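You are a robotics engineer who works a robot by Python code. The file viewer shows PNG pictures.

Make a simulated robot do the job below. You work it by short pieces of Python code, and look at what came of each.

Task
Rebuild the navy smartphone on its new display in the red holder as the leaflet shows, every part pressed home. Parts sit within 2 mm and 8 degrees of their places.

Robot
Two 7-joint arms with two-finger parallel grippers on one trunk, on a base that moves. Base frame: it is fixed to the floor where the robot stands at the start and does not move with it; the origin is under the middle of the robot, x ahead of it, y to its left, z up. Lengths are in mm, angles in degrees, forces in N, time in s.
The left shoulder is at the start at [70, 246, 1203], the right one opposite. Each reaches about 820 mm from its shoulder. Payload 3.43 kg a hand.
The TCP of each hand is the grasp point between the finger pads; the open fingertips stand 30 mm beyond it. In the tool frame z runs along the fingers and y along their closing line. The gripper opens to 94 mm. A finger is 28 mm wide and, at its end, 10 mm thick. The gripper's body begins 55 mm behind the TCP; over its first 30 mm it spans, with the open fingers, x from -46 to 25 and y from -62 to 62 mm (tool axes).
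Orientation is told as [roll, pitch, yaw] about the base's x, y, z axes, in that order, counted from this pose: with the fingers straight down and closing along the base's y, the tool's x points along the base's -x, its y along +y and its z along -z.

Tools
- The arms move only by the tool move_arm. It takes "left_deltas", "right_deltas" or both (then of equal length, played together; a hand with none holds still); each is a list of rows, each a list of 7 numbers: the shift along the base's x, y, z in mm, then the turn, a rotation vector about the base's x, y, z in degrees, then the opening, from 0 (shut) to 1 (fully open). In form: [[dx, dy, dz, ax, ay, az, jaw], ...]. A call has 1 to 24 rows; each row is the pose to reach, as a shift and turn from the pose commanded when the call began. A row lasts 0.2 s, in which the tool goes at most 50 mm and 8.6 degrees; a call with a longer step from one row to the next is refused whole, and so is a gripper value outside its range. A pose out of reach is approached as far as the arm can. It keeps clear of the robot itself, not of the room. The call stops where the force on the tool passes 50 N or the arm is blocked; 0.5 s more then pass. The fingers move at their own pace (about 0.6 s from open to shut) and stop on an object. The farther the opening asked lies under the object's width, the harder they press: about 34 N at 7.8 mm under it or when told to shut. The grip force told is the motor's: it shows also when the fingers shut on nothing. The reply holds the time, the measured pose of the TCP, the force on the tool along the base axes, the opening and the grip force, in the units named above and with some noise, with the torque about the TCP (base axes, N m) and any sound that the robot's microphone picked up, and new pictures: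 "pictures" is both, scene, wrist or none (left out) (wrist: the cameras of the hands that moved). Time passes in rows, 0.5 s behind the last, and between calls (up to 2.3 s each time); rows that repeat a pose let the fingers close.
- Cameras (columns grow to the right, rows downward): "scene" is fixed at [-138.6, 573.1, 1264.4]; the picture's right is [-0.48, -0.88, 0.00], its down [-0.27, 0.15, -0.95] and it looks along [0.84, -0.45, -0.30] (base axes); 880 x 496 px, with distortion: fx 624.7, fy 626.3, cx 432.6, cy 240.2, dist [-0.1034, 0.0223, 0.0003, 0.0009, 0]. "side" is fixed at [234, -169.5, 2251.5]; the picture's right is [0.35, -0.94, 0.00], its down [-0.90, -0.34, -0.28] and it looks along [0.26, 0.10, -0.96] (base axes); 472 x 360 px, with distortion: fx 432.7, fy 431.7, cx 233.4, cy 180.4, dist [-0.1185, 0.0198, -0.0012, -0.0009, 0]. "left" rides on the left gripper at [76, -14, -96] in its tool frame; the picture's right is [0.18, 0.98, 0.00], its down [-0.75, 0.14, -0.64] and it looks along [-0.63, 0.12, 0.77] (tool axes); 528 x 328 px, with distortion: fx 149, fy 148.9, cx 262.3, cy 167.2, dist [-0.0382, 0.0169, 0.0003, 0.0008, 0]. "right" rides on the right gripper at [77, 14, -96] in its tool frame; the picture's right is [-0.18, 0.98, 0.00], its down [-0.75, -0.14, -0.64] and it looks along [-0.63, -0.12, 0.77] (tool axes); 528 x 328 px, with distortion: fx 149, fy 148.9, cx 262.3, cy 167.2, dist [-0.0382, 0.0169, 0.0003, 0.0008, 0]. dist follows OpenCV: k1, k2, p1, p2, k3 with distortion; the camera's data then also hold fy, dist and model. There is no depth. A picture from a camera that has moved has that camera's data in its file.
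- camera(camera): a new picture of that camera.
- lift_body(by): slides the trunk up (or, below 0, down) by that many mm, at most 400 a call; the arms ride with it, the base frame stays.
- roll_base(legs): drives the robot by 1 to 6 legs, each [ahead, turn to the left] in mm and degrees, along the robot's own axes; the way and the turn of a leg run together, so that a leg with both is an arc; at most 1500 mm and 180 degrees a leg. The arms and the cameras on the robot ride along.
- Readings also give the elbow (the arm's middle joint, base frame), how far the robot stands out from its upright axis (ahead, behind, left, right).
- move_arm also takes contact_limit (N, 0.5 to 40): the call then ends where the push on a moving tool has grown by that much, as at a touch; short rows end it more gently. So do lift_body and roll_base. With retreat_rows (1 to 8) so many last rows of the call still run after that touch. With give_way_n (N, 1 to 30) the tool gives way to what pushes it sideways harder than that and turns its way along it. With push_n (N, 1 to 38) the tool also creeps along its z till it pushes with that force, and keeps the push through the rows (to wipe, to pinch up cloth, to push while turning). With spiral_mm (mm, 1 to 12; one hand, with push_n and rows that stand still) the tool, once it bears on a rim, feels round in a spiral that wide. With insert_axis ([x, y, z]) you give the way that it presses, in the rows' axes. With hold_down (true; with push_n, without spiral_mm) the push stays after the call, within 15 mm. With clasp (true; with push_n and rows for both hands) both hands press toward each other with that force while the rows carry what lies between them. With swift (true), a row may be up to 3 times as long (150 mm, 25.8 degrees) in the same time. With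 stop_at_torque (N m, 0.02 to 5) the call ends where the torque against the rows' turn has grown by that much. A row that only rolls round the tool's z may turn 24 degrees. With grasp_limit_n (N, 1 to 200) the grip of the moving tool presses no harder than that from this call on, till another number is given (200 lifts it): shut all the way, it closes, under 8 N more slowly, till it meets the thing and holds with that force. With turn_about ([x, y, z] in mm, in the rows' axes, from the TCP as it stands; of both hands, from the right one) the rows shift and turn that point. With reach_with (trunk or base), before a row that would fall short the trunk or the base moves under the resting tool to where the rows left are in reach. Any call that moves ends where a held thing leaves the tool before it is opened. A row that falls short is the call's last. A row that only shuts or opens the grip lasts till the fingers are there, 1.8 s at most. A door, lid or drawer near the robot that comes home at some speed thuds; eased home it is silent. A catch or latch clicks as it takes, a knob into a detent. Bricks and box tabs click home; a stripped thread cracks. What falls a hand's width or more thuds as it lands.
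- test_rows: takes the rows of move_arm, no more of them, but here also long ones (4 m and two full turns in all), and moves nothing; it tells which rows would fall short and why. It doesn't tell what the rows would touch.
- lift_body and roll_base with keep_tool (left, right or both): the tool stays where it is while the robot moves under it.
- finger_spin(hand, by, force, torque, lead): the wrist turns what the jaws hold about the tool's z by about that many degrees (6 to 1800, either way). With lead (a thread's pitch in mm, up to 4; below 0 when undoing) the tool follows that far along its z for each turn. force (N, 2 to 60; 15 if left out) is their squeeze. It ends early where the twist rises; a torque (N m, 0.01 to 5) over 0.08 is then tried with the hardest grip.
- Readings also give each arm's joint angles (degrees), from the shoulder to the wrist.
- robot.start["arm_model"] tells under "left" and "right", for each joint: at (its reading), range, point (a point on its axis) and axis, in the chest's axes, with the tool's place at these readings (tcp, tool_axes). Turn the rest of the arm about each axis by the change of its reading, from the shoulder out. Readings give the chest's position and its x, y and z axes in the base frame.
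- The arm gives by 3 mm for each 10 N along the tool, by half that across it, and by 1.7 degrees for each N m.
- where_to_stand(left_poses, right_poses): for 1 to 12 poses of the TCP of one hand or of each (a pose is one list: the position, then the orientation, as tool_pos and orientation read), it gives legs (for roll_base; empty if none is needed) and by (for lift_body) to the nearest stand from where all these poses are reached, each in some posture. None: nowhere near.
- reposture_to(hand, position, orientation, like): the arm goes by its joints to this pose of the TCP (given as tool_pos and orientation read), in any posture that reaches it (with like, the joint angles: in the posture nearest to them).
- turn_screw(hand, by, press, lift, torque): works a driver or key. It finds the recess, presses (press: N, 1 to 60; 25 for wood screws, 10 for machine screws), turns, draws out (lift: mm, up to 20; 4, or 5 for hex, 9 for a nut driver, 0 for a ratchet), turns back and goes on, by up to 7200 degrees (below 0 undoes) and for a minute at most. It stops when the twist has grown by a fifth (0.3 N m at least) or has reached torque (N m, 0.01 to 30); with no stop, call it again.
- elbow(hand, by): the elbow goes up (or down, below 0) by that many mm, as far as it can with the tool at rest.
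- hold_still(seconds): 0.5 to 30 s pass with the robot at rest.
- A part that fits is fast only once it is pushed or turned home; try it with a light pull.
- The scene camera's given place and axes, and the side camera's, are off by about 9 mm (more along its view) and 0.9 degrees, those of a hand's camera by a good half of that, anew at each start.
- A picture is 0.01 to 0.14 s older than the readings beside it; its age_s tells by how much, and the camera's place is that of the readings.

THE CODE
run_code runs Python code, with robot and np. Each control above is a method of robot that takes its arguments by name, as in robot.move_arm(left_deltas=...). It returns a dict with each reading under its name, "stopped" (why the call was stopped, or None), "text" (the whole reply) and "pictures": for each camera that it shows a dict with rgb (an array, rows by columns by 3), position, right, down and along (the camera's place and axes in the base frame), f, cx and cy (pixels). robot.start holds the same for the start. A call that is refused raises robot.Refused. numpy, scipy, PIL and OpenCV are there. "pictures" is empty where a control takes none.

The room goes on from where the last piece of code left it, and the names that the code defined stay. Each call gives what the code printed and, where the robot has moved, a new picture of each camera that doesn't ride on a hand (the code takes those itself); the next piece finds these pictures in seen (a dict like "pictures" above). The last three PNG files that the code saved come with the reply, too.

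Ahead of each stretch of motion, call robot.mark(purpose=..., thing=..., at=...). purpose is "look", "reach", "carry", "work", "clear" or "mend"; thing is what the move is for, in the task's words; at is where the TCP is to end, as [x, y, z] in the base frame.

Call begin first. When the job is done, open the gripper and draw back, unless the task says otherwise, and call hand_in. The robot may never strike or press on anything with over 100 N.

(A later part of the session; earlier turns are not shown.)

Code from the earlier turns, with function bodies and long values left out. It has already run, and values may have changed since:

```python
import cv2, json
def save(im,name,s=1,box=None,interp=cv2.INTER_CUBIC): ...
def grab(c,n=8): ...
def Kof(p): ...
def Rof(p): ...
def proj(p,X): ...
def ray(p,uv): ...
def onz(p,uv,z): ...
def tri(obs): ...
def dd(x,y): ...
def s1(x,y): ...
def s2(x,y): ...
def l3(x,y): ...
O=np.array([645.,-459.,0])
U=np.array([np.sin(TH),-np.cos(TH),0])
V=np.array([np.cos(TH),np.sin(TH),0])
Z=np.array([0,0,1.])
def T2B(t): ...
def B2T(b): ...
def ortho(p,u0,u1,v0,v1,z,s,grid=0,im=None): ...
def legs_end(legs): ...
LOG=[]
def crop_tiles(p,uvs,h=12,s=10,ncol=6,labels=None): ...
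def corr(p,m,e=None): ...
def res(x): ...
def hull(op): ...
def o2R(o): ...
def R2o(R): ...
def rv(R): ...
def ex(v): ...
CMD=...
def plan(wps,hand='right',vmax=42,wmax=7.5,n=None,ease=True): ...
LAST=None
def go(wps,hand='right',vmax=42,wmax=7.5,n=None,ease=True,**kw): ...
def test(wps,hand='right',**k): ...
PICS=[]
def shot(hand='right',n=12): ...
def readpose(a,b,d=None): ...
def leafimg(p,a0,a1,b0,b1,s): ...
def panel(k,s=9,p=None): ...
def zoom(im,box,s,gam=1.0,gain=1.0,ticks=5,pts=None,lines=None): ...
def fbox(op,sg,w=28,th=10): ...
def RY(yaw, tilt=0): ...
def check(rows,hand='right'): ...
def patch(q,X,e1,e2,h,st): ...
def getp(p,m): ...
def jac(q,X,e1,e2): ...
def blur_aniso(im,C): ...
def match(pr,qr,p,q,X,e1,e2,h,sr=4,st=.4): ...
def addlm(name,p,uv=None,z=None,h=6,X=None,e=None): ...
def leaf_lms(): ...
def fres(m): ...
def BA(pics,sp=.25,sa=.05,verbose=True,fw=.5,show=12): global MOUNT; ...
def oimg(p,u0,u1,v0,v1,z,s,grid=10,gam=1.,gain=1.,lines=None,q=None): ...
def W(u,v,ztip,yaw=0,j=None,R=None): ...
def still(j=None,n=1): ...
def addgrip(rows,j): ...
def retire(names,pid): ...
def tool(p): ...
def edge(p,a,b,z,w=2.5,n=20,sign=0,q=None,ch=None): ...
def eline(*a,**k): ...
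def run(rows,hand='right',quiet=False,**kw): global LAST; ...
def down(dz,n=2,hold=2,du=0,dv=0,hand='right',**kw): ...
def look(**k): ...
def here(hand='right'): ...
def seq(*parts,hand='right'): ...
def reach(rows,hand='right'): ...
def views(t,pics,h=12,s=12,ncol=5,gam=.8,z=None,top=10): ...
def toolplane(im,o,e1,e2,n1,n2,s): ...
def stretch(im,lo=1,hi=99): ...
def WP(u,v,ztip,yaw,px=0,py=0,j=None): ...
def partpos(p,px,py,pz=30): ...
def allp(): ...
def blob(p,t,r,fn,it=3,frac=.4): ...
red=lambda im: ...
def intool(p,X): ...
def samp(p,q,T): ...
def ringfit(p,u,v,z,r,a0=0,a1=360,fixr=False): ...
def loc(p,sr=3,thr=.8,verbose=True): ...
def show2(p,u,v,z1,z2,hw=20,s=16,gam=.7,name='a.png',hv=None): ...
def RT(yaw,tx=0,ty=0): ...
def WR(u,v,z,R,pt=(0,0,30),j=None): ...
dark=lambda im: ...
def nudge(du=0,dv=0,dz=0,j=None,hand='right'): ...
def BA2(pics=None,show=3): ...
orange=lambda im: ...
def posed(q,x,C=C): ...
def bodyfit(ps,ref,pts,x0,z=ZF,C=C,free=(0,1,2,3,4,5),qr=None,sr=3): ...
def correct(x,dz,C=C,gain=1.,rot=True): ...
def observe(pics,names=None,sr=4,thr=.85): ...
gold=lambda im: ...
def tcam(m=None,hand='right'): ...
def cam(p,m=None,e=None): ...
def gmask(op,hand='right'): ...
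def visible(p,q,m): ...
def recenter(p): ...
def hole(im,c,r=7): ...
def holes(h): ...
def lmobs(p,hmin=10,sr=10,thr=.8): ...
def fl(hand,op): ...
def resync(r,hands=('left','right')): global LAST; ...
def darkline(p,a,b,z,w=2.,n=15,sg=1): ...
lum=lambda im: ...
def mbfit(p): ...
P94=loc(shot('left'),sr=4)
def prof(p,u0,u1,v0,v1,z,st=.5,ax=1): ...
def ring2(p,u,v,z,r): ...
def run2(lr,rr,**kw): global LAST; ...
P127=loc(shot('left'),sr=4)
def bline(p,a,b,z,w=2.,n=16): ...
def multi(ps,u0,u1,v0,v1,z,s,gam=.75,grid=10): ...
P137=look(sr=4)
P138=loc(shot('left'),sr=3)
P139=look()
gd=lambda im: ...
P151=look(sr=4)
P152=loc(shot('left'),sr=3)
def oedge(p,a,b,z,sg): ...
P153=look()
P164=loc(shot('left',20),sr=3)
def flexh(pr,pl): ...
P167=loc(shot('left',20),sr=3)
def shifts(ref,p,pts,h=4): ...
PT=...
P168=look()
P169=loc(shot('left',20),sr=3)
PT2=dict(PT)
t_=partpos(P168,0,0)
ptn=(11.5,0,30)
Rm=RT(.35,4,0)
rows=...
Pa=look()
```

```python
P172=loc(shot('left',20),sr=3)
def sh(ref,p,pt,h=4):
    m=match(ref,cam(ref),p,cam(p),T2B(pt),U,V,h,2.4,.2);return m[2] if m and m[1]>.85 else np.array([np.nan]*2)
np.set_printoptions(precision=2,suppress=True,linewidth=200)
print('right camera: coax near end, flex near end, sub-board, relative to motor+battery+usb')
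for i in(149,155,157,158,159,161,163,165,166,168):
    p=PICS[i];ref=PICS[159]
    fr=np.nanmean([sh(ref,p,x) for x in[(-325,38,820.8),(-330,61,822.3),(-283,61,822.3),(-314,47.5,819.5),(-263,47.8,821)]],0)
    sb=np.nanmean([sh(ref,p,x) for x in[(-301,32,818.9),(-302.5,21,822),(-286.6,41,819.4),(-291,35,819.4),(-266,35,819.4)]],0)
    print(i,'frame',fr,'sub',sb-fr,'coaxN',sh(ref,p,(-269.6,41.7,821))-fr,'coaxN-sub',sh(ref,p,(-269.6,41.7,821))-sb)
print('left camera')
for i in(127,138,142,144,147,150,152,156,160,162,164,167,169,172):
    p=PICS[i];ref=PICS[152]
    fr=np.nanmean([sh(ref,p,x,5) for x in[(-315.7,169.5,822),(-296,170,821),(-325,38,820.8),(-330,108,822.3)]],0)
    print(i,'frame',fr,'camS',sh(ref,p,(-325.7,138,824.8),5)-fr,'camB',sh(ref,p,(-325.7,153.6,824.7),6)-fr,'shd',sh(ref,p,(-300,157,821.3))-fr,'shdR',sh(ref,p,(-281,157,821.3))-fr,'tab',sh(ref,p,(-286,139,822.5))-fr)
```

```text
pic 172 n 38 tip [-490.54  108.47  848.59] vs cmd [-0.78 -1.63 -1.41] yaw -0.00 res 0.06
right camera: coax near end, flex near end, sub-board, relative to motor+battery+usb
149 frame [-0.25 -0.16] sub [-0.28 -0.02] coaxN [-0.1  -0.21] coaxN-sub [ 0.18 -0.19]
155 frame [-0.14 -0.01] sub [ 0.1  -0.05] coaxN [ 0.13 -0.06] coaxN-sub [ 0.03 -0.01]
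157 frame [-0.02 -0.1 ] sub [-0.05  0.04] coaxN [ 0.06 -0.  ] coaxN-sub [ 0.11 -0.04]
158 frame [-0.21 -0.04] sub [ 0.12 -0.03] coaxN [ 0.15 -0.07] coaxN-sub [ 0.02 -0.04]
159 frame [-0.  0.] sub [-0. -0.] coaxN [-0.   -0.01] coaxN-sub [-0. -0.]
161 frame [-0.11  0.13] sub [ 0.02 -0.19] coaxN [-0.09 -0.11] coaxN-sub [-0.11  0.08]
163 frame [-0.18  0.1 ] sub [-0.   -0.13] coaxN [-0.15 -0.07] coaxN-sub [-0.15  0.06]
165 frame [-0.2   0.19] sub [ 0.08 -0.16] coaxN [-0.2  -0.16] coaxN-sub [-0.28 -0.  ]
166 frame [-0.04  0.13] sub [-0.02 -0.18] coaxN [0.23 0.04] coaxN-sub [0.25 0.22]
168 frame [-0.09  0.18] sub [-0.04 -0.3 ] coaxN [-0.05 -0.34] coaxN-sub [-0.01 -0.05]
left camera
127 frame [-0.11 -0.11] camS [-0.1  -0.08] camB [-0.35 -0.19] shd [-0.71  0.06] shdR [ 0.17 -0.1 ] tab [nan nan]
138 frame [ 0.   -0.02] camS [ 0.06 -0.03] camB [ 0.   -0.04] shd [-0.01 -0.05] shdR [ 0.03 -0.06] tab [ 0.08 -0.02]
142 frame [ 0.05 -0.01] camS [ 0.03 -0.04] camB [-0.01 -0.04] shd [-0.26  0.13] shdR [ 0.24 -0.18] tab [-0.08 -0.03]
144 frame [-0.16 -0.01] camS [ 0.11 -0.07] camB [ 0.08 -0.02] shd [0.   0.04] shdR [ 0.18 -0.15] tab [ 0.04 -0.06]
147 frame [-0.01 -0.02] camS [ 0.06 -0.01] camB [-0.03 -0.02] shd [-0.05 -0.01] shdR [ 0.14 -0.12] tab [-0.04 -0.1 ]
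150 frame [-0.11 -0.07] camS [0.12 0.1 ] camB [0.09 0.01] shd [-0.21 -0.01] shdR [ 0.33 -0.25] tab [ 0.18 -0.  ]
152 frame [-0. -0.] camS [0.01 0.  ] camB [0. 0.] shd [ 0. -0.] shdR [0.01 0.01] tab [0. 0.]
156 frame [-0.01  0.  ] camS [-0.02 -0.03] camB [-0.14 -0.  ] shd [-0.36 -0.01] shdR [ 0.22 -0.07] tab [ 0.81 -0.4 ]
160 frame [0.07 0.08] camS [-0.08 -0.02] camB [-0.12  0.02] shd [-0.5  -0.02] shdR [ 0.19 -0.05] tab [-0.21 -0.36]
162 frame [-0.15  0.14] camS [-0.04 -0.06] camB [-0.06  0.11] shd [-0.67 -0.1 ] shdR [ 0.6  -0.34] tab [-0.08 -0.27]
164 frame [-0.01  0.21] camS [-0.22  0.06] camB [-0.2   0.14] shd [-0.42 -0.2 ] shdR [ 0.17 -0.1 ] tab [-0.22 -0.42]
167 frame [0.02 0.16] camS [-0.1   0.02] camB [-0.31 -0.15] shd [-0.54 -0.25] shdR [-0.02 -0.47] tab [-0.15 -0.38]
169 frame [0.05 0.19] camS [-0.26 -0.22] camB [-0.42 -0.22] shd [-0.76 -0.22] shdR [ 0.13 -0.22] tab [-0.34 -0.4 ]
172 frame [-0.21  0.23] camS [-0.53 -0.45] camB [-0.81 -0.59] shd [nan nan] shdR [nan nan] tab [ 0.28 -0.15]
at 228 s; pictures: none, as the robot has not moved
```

```python
save(multi([P137,P139,P151,P153],-305,-272,122,152,822.5,10.5,gam=.8,grid=5),'a.png')
save(multi([P94,PICS[96],PICS[125],PICS[130]],-182,-149,162,192,810.6,10.5,gam=.8,grid=5),'b.png')
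save(multi([P127,P138,P152,P169],-305,-272,122,152,822.5,10.5,gam=.8,grid=5),'c.png')
```

```text
at 228 s; pictures: a.png, b.png, c.png
```

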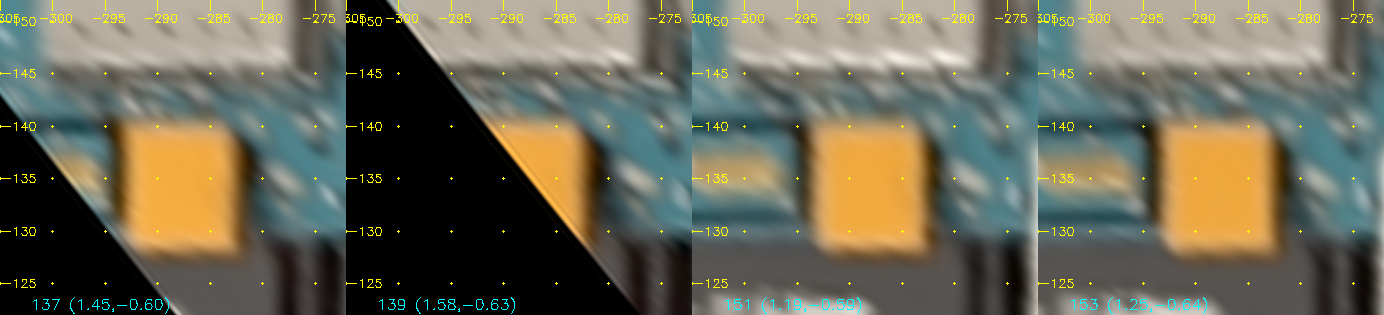

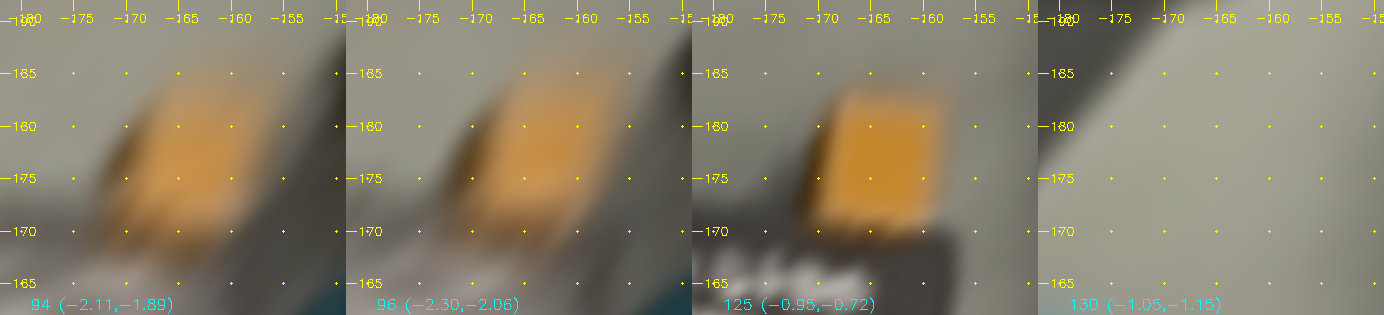

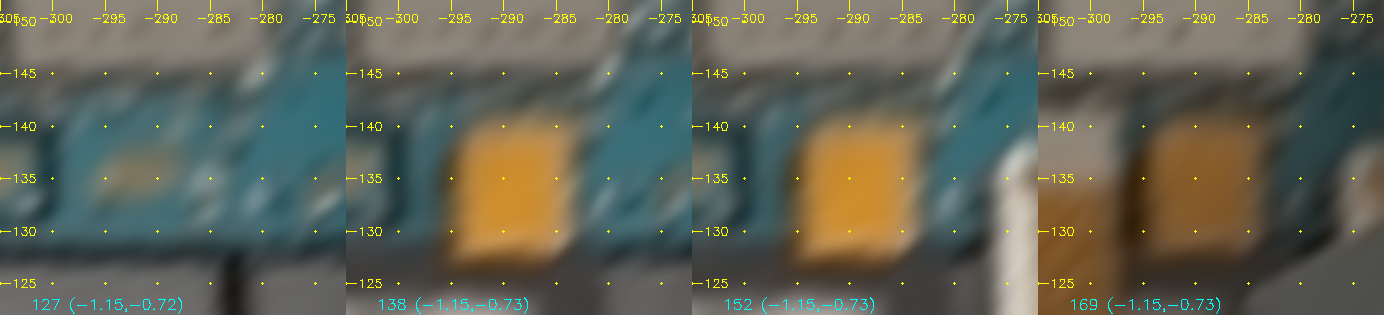

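```python
robot.mark(purpose='mend',thing='main board',at=[float(x) for x in T2B([-303.5,34,851])])
rows=seq(([WR(-291,145.8,832,Rm,ptn,0)],dict(n=2)),([W(-298,90,838,.35,12),W(-303.6,34.2,829,.35,16)],dict(n=4)))
run(rows);P173=look();p=P173
print(oedge(p,(-310,44),(-310,60),822.9,1) ,oedge(p,(-298,44),(-298,60),822.9,-1))
save(multi([P173],-335,-270,5,70,822,14,grid=5),'a.png')
P174=loc(shot('left',20),sr=3)
def mbrise(p,ref=None):
    ref=ref or PICS[152]
    fr=np.nanmean([sh(ref,p,x,5) for x in[(-315.7,169.5,822),(-296,170,821),(-330,108,822.3)]],0)
    print(p['id'],'frame',fr,'camS',sh(ref,p,(-325.7,138,824.8),5)-fr,'camB',sh(ref,p,(-325.7,153.6,824.7),6)-fr,'shd',sh(ref,p,(-300,157,821.3))-fr,'shdR',sh(ref,p,(-281,157,821.3))-fr,'coaxF',sh(ref,p,(-270.2,135.7,821))-fr,'tab',sh(ref,p,(-286,139,822.5))-fr)
mbrise(P174)
```

```text
t229.9 tip [-304.38   33.44  828.9 ] err [-0.78 -0.81 -0.1 ] rot [ 0.03 -0.09 -0.05] F [-0.35  0.22  0.1 ] Tq [-0.02  0.01  0.02] op 15.9 gf 0.1 stop None []
pic 173 n 13 tip [-304.13   33.66  828.94] vs cmd [-0.54 -0.57 -0.06] yaw 0.41 res 0.08
(array([-307.81,   52.  ]), np.float64(-0.55), np.float64(0.14)) (array([-297.78,   52.  ]), np.float64(-1.1), np.float64(0.07))
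pic 174 n 38 tip [-490.2   109.19  848.46] vs cmd [-0.42 -0.88 -1.54] yaw 0.00 res 0.06
174 frame [-0.03  0.22] camS [-0.22 -0.27] camB [-0.28 -0.3 ] shd [-0.38 -0.27] shdR [-0.05 -0.57] coaxF [-0.16 -0.46] tab [ 0.2  -0.18]
at 230 s; pictures: scene, side, a.png
```

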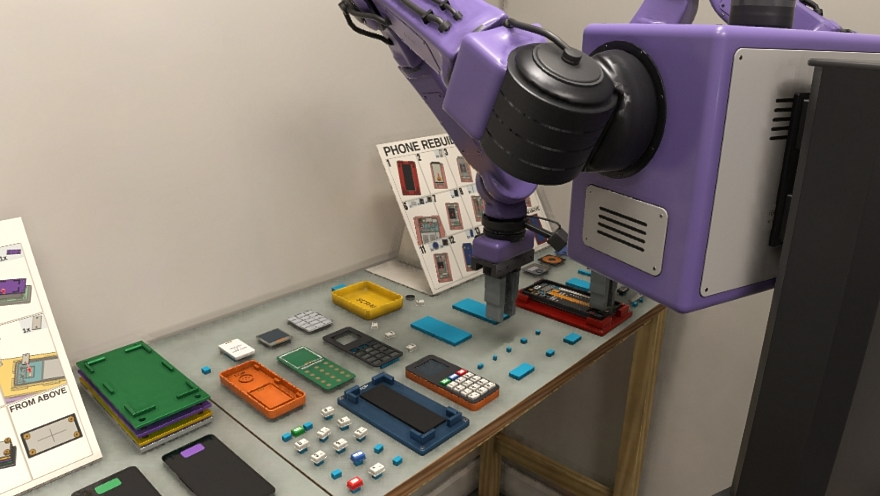

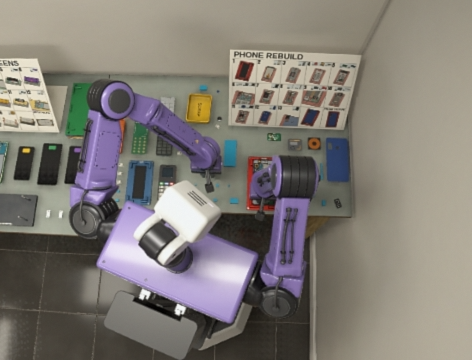

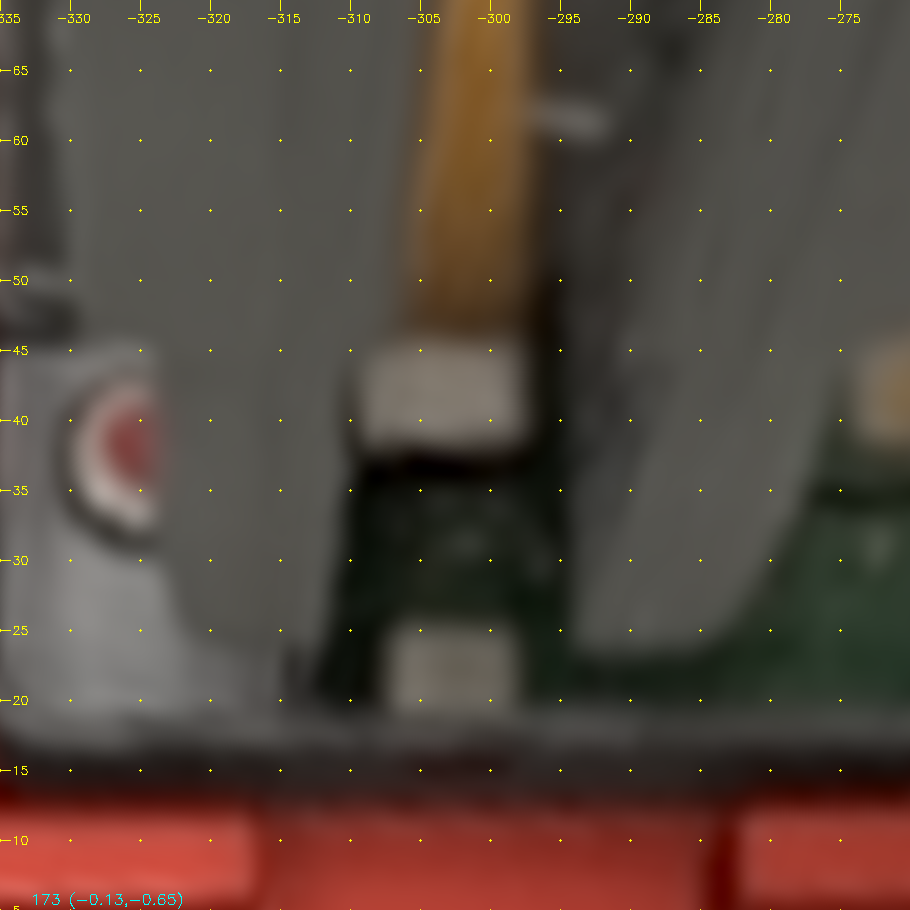

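```python
run(seq(([nudge(.45,.3,-8.1,15)],dict(n=2))))
Pa=look();t_=partpos(Pa,0,0)
save(multi([Pa],-335,-270,5,70,822.9,10,grid=5),'b.png')
if abs(t_[0]+303.3)<.6 and 820.2<t_[2]<821.4 and LAST['right_contact_force'][2]<3:
    run(seq(('grip',4),([nudge(0,0,2.2,4)],dict(n=3)),('hold',2)),grasp_limit_n=18)
    P176=look();P177=loc(shot('left',20),sr=3);mbrise(P177,P174)
    save(multi([P174,P177],-345,-258,25,185,822.3,6),'a.png')
```

```text
t230.9 tip [-304.74   33.9   820.7 ] err [-1.49 -0.6  -0.2 ] rot [0.19 0.06 0.15] F [-0.67  0.85  1.6 ] Tq [-0.03 -0.    0.  ] op 15.2 gf 0.0 stop None []
pic 175 n 13 tip [-303.53   34.44  820.84] vs cmd [-0.35 -0.05 -0.06] yaw 0.45 res 0.09
t232.9 tip [-304.61   33.64  822.1 ] err [-1.36 -0.86 -1.  ] rot [0.19 0.06 0.15] F [ 0.19 -0.39 -0.36] Tq [-0.04 -0.03  0.02] op 11.6 gf 15.7 stop None []
pic 176 n 15 tip [-303.62   34.75  822.39] vs cmd [-0.44  0.3  -0.71] yaw 0.46 res 0.13
pic 177 n 38 tip [-490.22  109.19  848.32] vs cmd [-0.44 -0.9  -1.68] yaw 0.00 res 0.06
177 frame [-0.11 -0.08] camS [0.56 0.43] camB [0.43 0.3 ] shd [0.55 0.17] shdR [0.52 0.27] coaxF [0.35 0.31] tab [0.03 0.22]
at 233 s; pictures: scene, side, b.png, a.png
```

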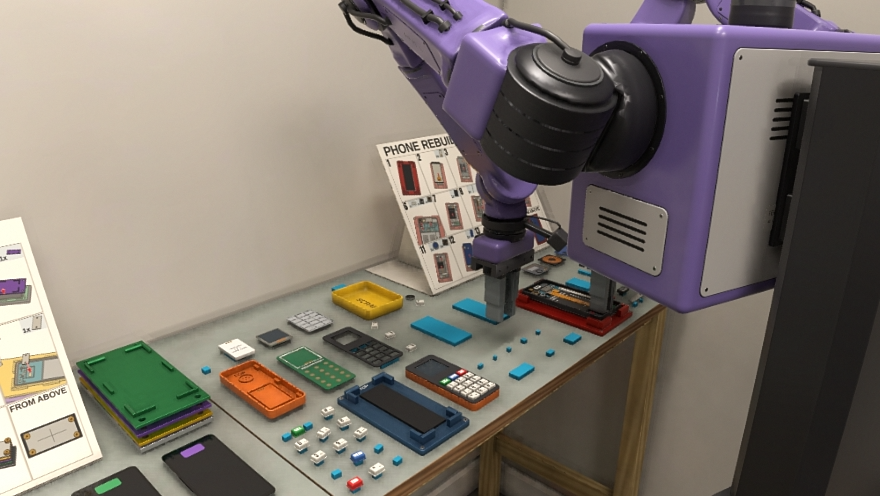

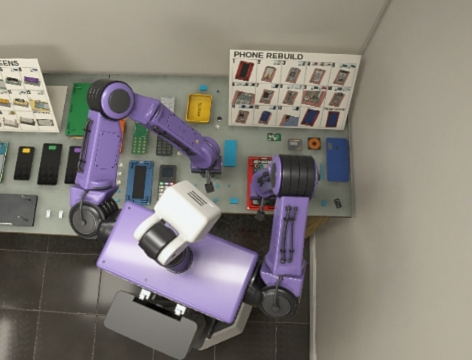

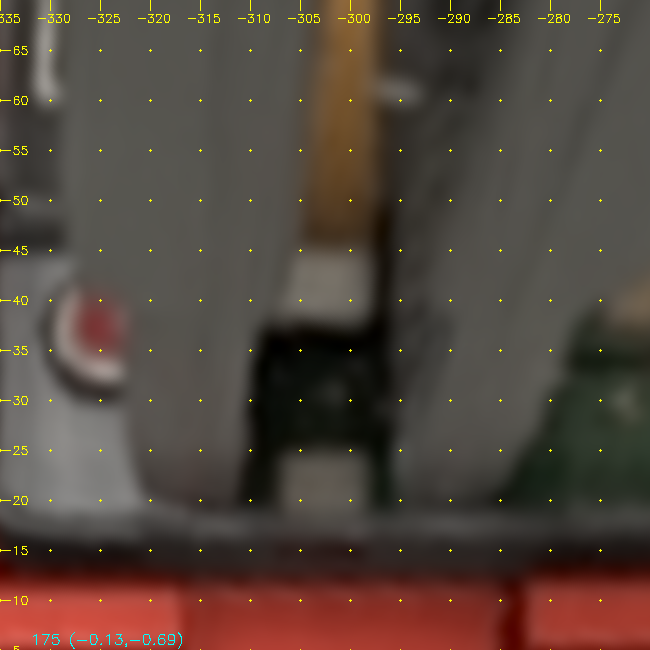

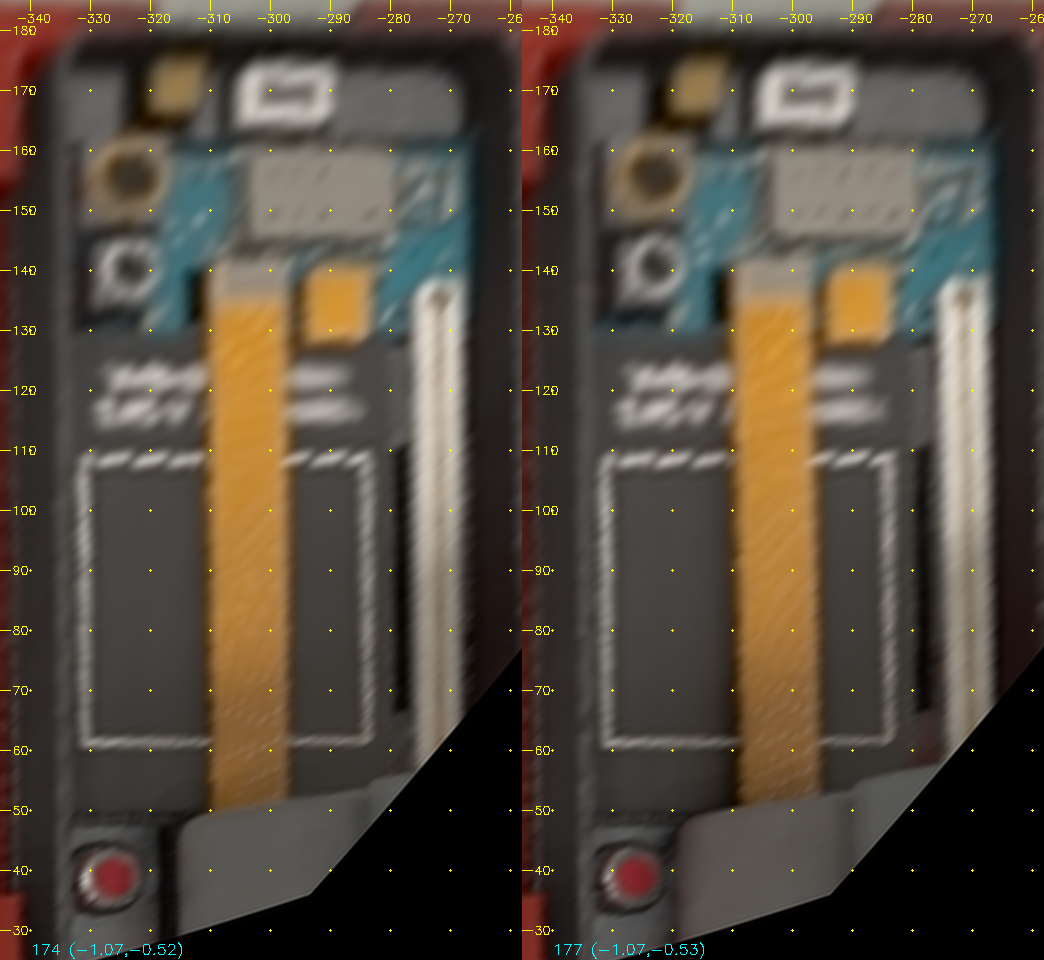

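```python
def rotabout(piv_tool,rvec_table,d=(0,0,0),j=None,hand='right'):
    c=CMD[hand];piv=c['p']+c['R']@np.array(piv_tool,float);Rr=ex(U*rvec_table[0]+V*rvec_table[1]+Z*rvec_table[2])
    return (piv+Rr@(c['p']-piv)+U*d[0]+V*d[1]+Z*d[2],Rr@c['R'],None if j is None else j/94)
run(seq(([rotabout((-8,0,28),(1.3,0,0),(0,0,.3))],dict(n=3)),('hold',2)))
P178=look();P179=loc(shot('left',20),sr=3);mbrise(P179,P174)
print(R2o(tool(P178)[1]),R2o(tool(P176)[1]))
save(multi([P174,P179],-345,-258,25,185,822.3,6),'a.png')
```

```text
t234.1 tip [-304.54   33.81  822.61] err [-1.39 -0.63 -0.61] rot [-0.06  0.19  0.15] F [-0.05 -0.57 -1.04] Tq [ 0.02 -0.01  0.01] op 11.6 gf 15.5 stop None ['heard: snap']
pic 178 n 15 tip [-303.64   34.96  822.91] vs cmd [-0.43  0.48 -0.3 ] yaw 0.46 res 0.11
pic 179 n 40 tip [-490.08  109.21  848.35] vs cmd [-0.31 -0.86 -1.65] yaw -0.01 res 0.07
179 frame [0.31 0.16] camS [0.47 0.65] camB [0.25 0.47] shd [0.08 0.11] shdR [0.16 0.44] coaxF [0.31 0.45] tab [0.21 0.42]
[ 0.1  -1.17 18.46] [ 0.07  0.1  18.46]
at 234 s; pictures: scene, side, a.png
```

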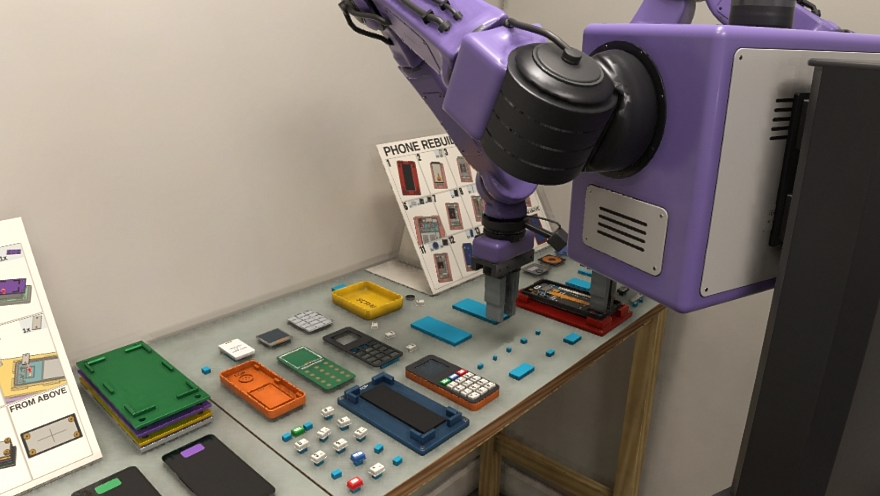

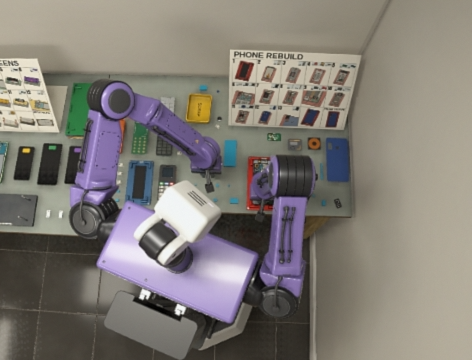

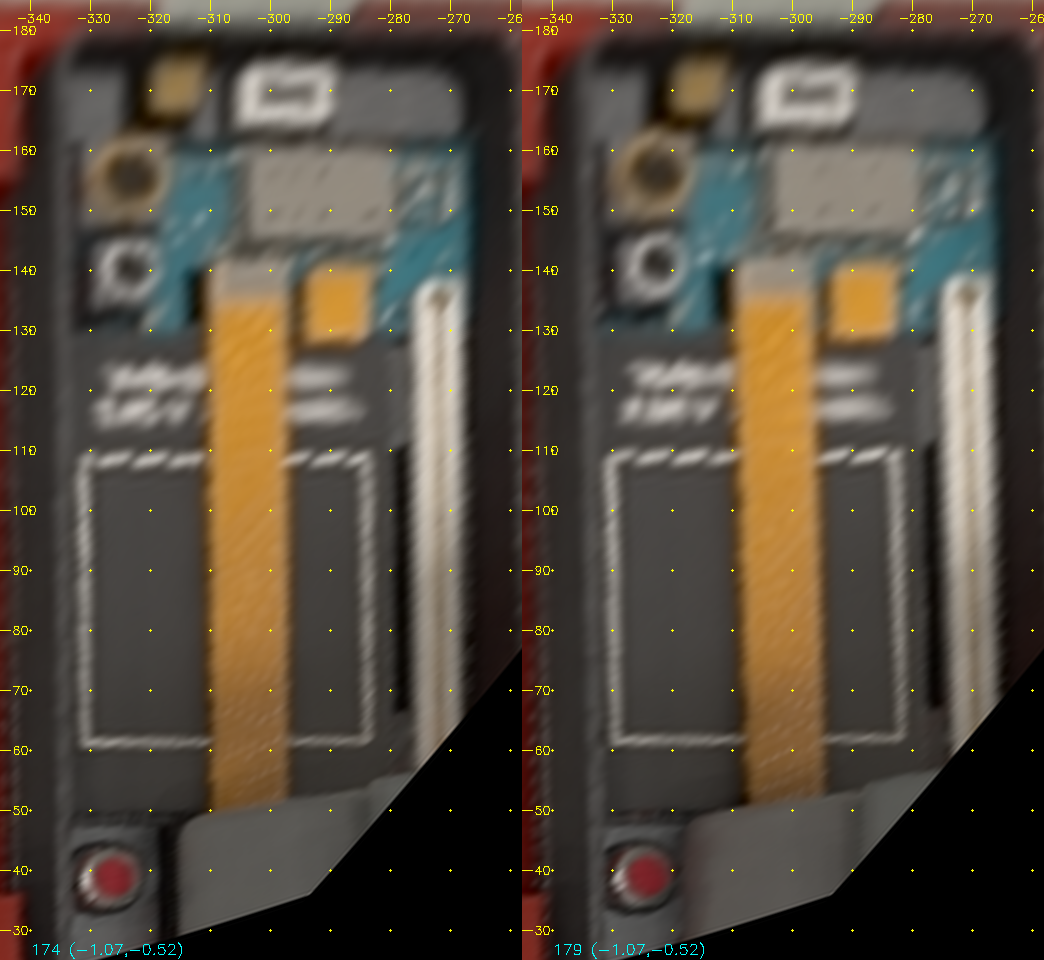

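```python
PT3={'mot':(-325,38,820.8),'battNL':(-330.5,61,822.3),'battNR':(-283,61,822.3),'battFL':(-331,108,822.3),'battFR':(-283.5,108,822.3),'tab':(-286,139,822.5),'fc':(-315.7,169.5,822),'ear':(-296,170,821),'camS':(-325.7,138,824.8),'camB':(-325.7,153.6,824.7),'shd':(-300,157,821.3),'shdR':(-281,157,821.3),'coaxF':(-270.2,135.7,821)}
for p in(P174,P177,P179): shifts(P152,p,PT3,5)
for p in(P174,P177,P179): print(p['id'],[oedge(p,(-297,v),(-297,v+10),823,-1)[0][0] for v in(54,80,110)],[darkline(p,(-269.3,v),(-269.3,v+10),820.9,1.8)[0][0] for v in(66,90,115)])
run(seq(([rotabout((-8,0,28),(-1.3,0,0),(0,0,-2.3))],dict(n=4)),('hold',2)))
P180=look();P181=loc(shot('left',20),sr=3);shifts(P152,P181,PT3,5)
p=P181;print(p['id'],[oedge(p,(-297,v),(-297,v+10),823,-1)[0][0] for v in(54,80,110)],[darkline(p,(-269.3,v),(-269.3,v+10),820.9,1.8)[0][0] for v in(66,90,115)])
```

```text
152 174 mot:[-0.18  0.17](0.94) battNL:[0.08 0.27](0.98) battNR:[0.1  0.19](0.92) battFL:[0.04 0.18](0.96) battFR:[0.22 0.16](0.97) tab:[0.16 0.07](0.99) fc:[-0.08  0.33](0.99) ear:[-0.05  0.17](0.98) camS:[-0.25 -0.05](0.98) camB:[-0.33 -0.12](0.99) shd:[-0.38 -0.06](0.99) shdR:[-0.18 -0.45](0.95) coaxF:[-0.22 -0.29](0.99)
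152 177 mot:[-0.11  0.38](0.95) battNL:[0.03 0.24](0.98) battNR:[0.06 0.38](0.87) battFL:[-0.1   0.17](0.97) battFR:[0.3  0.11](0.95) tab:[0.13 0.17](0.99) fc:[-0.13  0.23](1.00) ear:[-0.19  0.08](0.98) camS:[0.2  0.27](0.97) camB:[0.01 0.16](1.00) shd:[ 0.1  -0.03](0.99) shdR:[ 0.27 -0.29](0.96) coaxF:[ 0.11 -0.06](0.99)
152 179 mot:[1.56 0.32](0.92) battNL:[1.51 0.62](0.98) battNR:[1.91 0.59](0.91) battFL:[0.64 0.93](0.92) battFR:[1.28 1.04](0.93) tab:[0.7  0.59](0.98) fc:[-0.    0.35](0.99) ear:[-0.05  0.12](0.98) camS:[0.52 0.68](0.96) camB:[0.28 0.64](0.99) shd:[0.3 0.1](0.90) shdR:[0.47 0.31](0.99) coaxF:[0.51 0.36](0.98)
174 [np.float64(-297.85), np.float64(-297.82), np.float64(-298.09)] [np.float64(-269.9), np.float64(-269.8), np.float64(-270.05)]
177 [np.float64(-296.23), np.float64(-296.67), np.float64(-297.56)] [np.float64(-268.45), np.float64(-268.75), np.float64(-269.35)]
179 [np.float64(-295.49), np.float64(-296.05), np.float64(-297.06)] [np.float64(-267.65), np.float64(-268.05), np.float64(-268.8)]
t235.5 tip [-302.82   33.08  821.7 ] err [ 0.23 -1.48  0.6 ] rot [-0.16 -0.16  0.05] F [-0.62  0.31 -0.31] Tq [0.06 0.02 0.02] op 11.6 gf 15.6 stop None ['heard: pop']
pic 180 n 14 tip [-303.17   34.48  821.5 ] vs cmd [-0.11 -0.08  0.4 ] yaw 0.50 res 0.08
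pic 181 n 40 tip [-490.39  109.39  848.18] vs cmd [-0.61 -0.7  -1.82] yaw -0.00 res 0.06
152 181 mot:[-0.17  0.03](0.96) battNL:[-0.02  0.08](0.99) battNR:[-0.13  0.04](0.90) battFL:[-0.13  0.13](0.98) battFR:[-0.16  0.12](0.98) tab:[0.07 0.05](0.99) fc:[-0.17  0.04](1.00) ear:[-0.11 -0.04](0.99) camS:[-0.04  0.09](0.99) camB:[-0.12  0.06](0.99) shd:[-0.28  0.2 ](0.96) shdR:[-0.05 -0.3 ](0.96) coaxF:[-0.2 -0.1](1.00)
181 [np.float64(-297.15), np.float64(-297.38), np.float64(-297.99)] [np.float64(-269.9), np.float64(-269.8), np.float64(-270.05)]
at 236 s; pictures: scene, side
```

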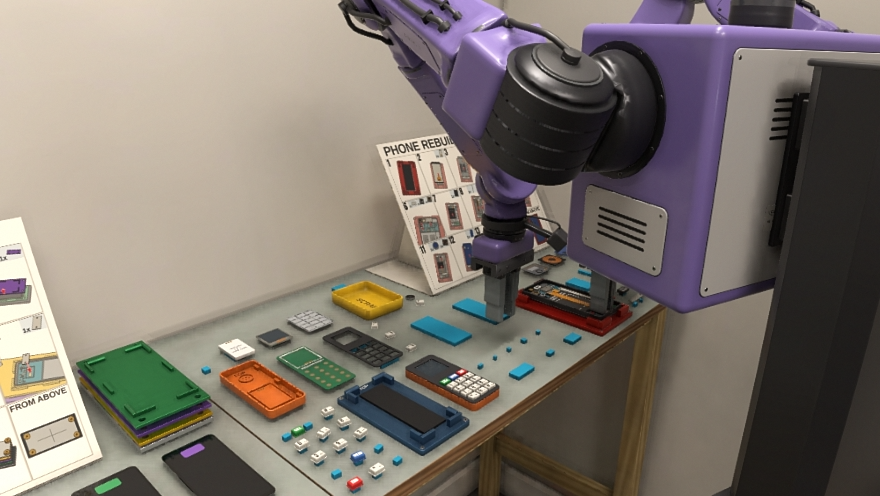

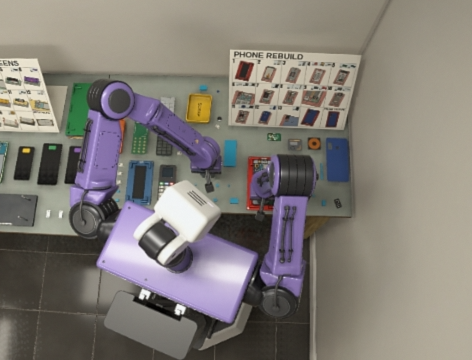

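```python
import inspect
pr=look();pl=loc(shot('left'),sr=3)
shifts(PICS[152],pl,PT3,5)
mbrise(pl)
flexh(pr,pl)
a=cv2.resize(pr['rgb'].astype(np.uint8),None,fx=2,fy=2,interpolation=cv2.INTER_CUBIC)
b=cv2.resize(pl['rgb'].astype(np.uint8),None,fx=2,fy=2,interpolation=cv2.INTER_CUBIC)
save(np.vstack([a,b]),'a.png')
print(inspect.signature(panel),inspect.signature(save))
for L in LOG[-8:]:
    r=L['r'];h=L['hand'];print(r['time_s'],np.round(L['rows'],2).tolist(),L['kw'],B2T(O+np.array(r.get(h+'_mean force',r[h+'_contact_force']))),[l for l in r['text'].split('\n') if 'sound' in l.lower() or 'heard' in l.lower()])
```

```text
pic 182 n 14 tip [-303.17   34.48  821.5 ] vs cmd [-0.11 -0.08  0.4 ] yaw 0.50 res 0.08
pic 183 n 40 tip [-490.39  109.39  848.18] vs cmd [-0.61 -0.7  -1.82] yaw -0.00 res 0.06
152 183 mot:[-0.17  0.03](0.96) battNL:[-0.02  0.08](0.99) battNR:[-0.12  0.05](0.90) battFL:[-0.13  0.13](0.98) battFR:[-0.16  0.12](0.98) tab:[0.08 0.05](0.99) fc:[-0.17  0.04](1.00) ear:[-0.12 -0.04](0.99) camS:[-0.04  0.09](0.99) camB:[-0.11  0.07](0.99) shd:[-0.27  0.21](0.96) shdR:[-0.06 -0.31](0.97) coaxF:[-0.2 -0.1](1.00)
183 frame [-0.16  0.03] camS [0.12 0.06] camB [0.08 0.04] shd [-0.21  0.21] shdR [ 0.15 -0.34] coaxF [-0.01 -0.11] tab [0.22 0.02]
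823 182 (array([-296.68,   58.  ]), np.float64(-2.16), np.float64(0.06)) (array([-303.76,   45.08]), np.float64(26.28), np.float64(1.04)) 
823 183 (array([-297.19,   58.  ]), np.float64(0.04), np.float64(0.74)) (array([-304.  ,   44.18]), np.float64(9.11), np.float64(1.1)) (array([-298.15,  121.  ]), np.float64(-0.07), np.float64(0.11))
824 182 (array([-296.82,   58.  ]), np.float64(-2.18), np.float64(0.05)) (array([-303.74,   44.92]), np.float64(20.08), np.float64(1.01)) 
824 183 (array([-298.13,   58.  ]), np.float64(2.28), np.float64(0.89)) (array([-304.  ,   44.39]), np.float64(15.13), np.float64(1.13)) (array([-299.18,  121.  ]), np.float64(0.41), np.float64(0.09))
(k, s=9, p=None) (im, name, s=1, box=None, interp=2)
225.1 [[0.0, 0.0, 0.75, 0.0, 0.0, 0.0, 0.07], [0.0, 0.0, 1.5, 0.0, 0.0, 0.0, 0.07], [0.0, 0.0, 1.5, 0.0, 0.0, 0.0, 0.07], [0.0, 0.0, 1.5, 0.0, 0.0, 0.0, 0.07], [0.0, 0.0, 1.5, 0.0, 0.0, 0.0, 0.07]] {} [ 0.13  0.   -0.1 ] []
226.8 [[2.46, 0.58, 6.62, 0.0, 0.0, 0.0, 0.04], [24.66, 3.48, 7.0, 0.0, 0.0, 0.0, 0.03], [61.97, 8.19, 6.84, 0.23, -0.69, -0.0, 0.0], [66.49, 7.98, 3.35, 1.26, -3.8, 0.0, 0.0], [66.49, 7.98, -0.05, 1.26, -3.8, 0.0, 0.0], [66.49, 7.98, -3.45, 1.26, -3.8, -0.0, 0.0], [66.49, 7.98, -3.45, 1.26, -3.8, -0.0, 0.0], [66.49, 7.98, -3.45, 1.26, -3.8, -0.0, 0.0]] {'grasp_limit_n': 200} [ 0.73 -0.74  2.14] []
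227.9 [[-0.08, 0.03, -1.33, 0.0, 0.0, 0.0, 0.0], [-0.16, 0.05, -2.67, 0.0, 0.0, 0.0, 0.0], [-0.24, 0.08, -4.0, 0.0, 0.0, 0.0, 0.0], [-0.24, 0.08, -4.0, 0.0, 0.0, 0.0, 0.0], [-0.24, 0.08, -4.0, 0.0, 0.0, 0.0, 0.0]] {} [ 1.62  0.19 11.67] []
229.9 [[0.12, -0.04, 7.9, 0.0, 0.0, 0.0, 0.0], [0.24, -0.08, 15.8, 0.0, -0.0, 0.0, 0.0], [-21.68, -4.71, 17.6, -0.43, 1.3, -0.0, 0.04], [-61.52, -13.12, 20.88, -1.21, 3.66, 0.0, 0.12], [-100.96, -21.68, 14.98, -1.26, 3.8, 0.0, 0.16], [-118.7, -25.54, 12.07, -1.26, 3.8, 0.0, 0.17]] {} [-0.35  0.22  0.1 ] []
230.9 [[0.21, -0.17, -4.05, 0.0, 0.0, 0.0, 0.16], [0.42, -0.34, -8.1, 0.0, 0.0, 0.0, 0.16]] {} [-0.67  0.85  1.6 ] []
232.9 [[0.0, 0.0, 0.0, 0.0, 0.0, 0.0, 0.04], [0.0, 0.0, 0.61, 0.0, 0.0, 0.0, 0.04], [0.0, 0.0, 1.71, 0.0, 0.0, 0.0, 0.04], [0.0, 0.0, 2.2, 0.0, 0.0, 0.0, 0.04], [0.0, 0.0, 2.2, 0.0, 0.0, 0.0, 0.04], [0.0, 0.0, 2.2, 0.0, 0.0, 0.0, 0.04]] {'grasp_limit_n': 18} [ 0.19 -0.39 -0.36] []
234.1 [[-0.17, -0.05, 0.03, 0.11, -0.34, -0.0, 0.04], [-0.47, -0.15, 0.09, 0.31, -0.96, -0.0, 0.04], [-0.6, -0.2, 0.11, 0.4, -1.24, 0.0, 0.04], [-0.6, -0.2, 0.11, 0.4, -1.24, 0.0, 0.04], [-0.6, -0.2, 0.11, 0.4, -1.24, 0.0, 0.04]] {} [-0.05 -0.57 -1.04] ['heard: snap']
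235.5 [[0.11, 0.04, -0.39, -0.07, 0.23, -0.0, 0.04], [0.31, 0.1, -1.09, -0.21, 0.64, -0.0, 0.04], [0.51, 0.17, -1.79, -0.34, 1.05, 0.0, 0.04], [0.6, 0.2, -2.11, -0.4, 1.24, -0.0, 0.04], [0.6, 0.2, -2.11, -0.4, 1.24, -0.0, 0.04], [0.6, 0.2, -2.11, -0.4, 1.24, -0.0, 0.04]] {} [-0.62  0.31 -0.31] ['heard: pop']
at 236 s; pictures: a.png
```

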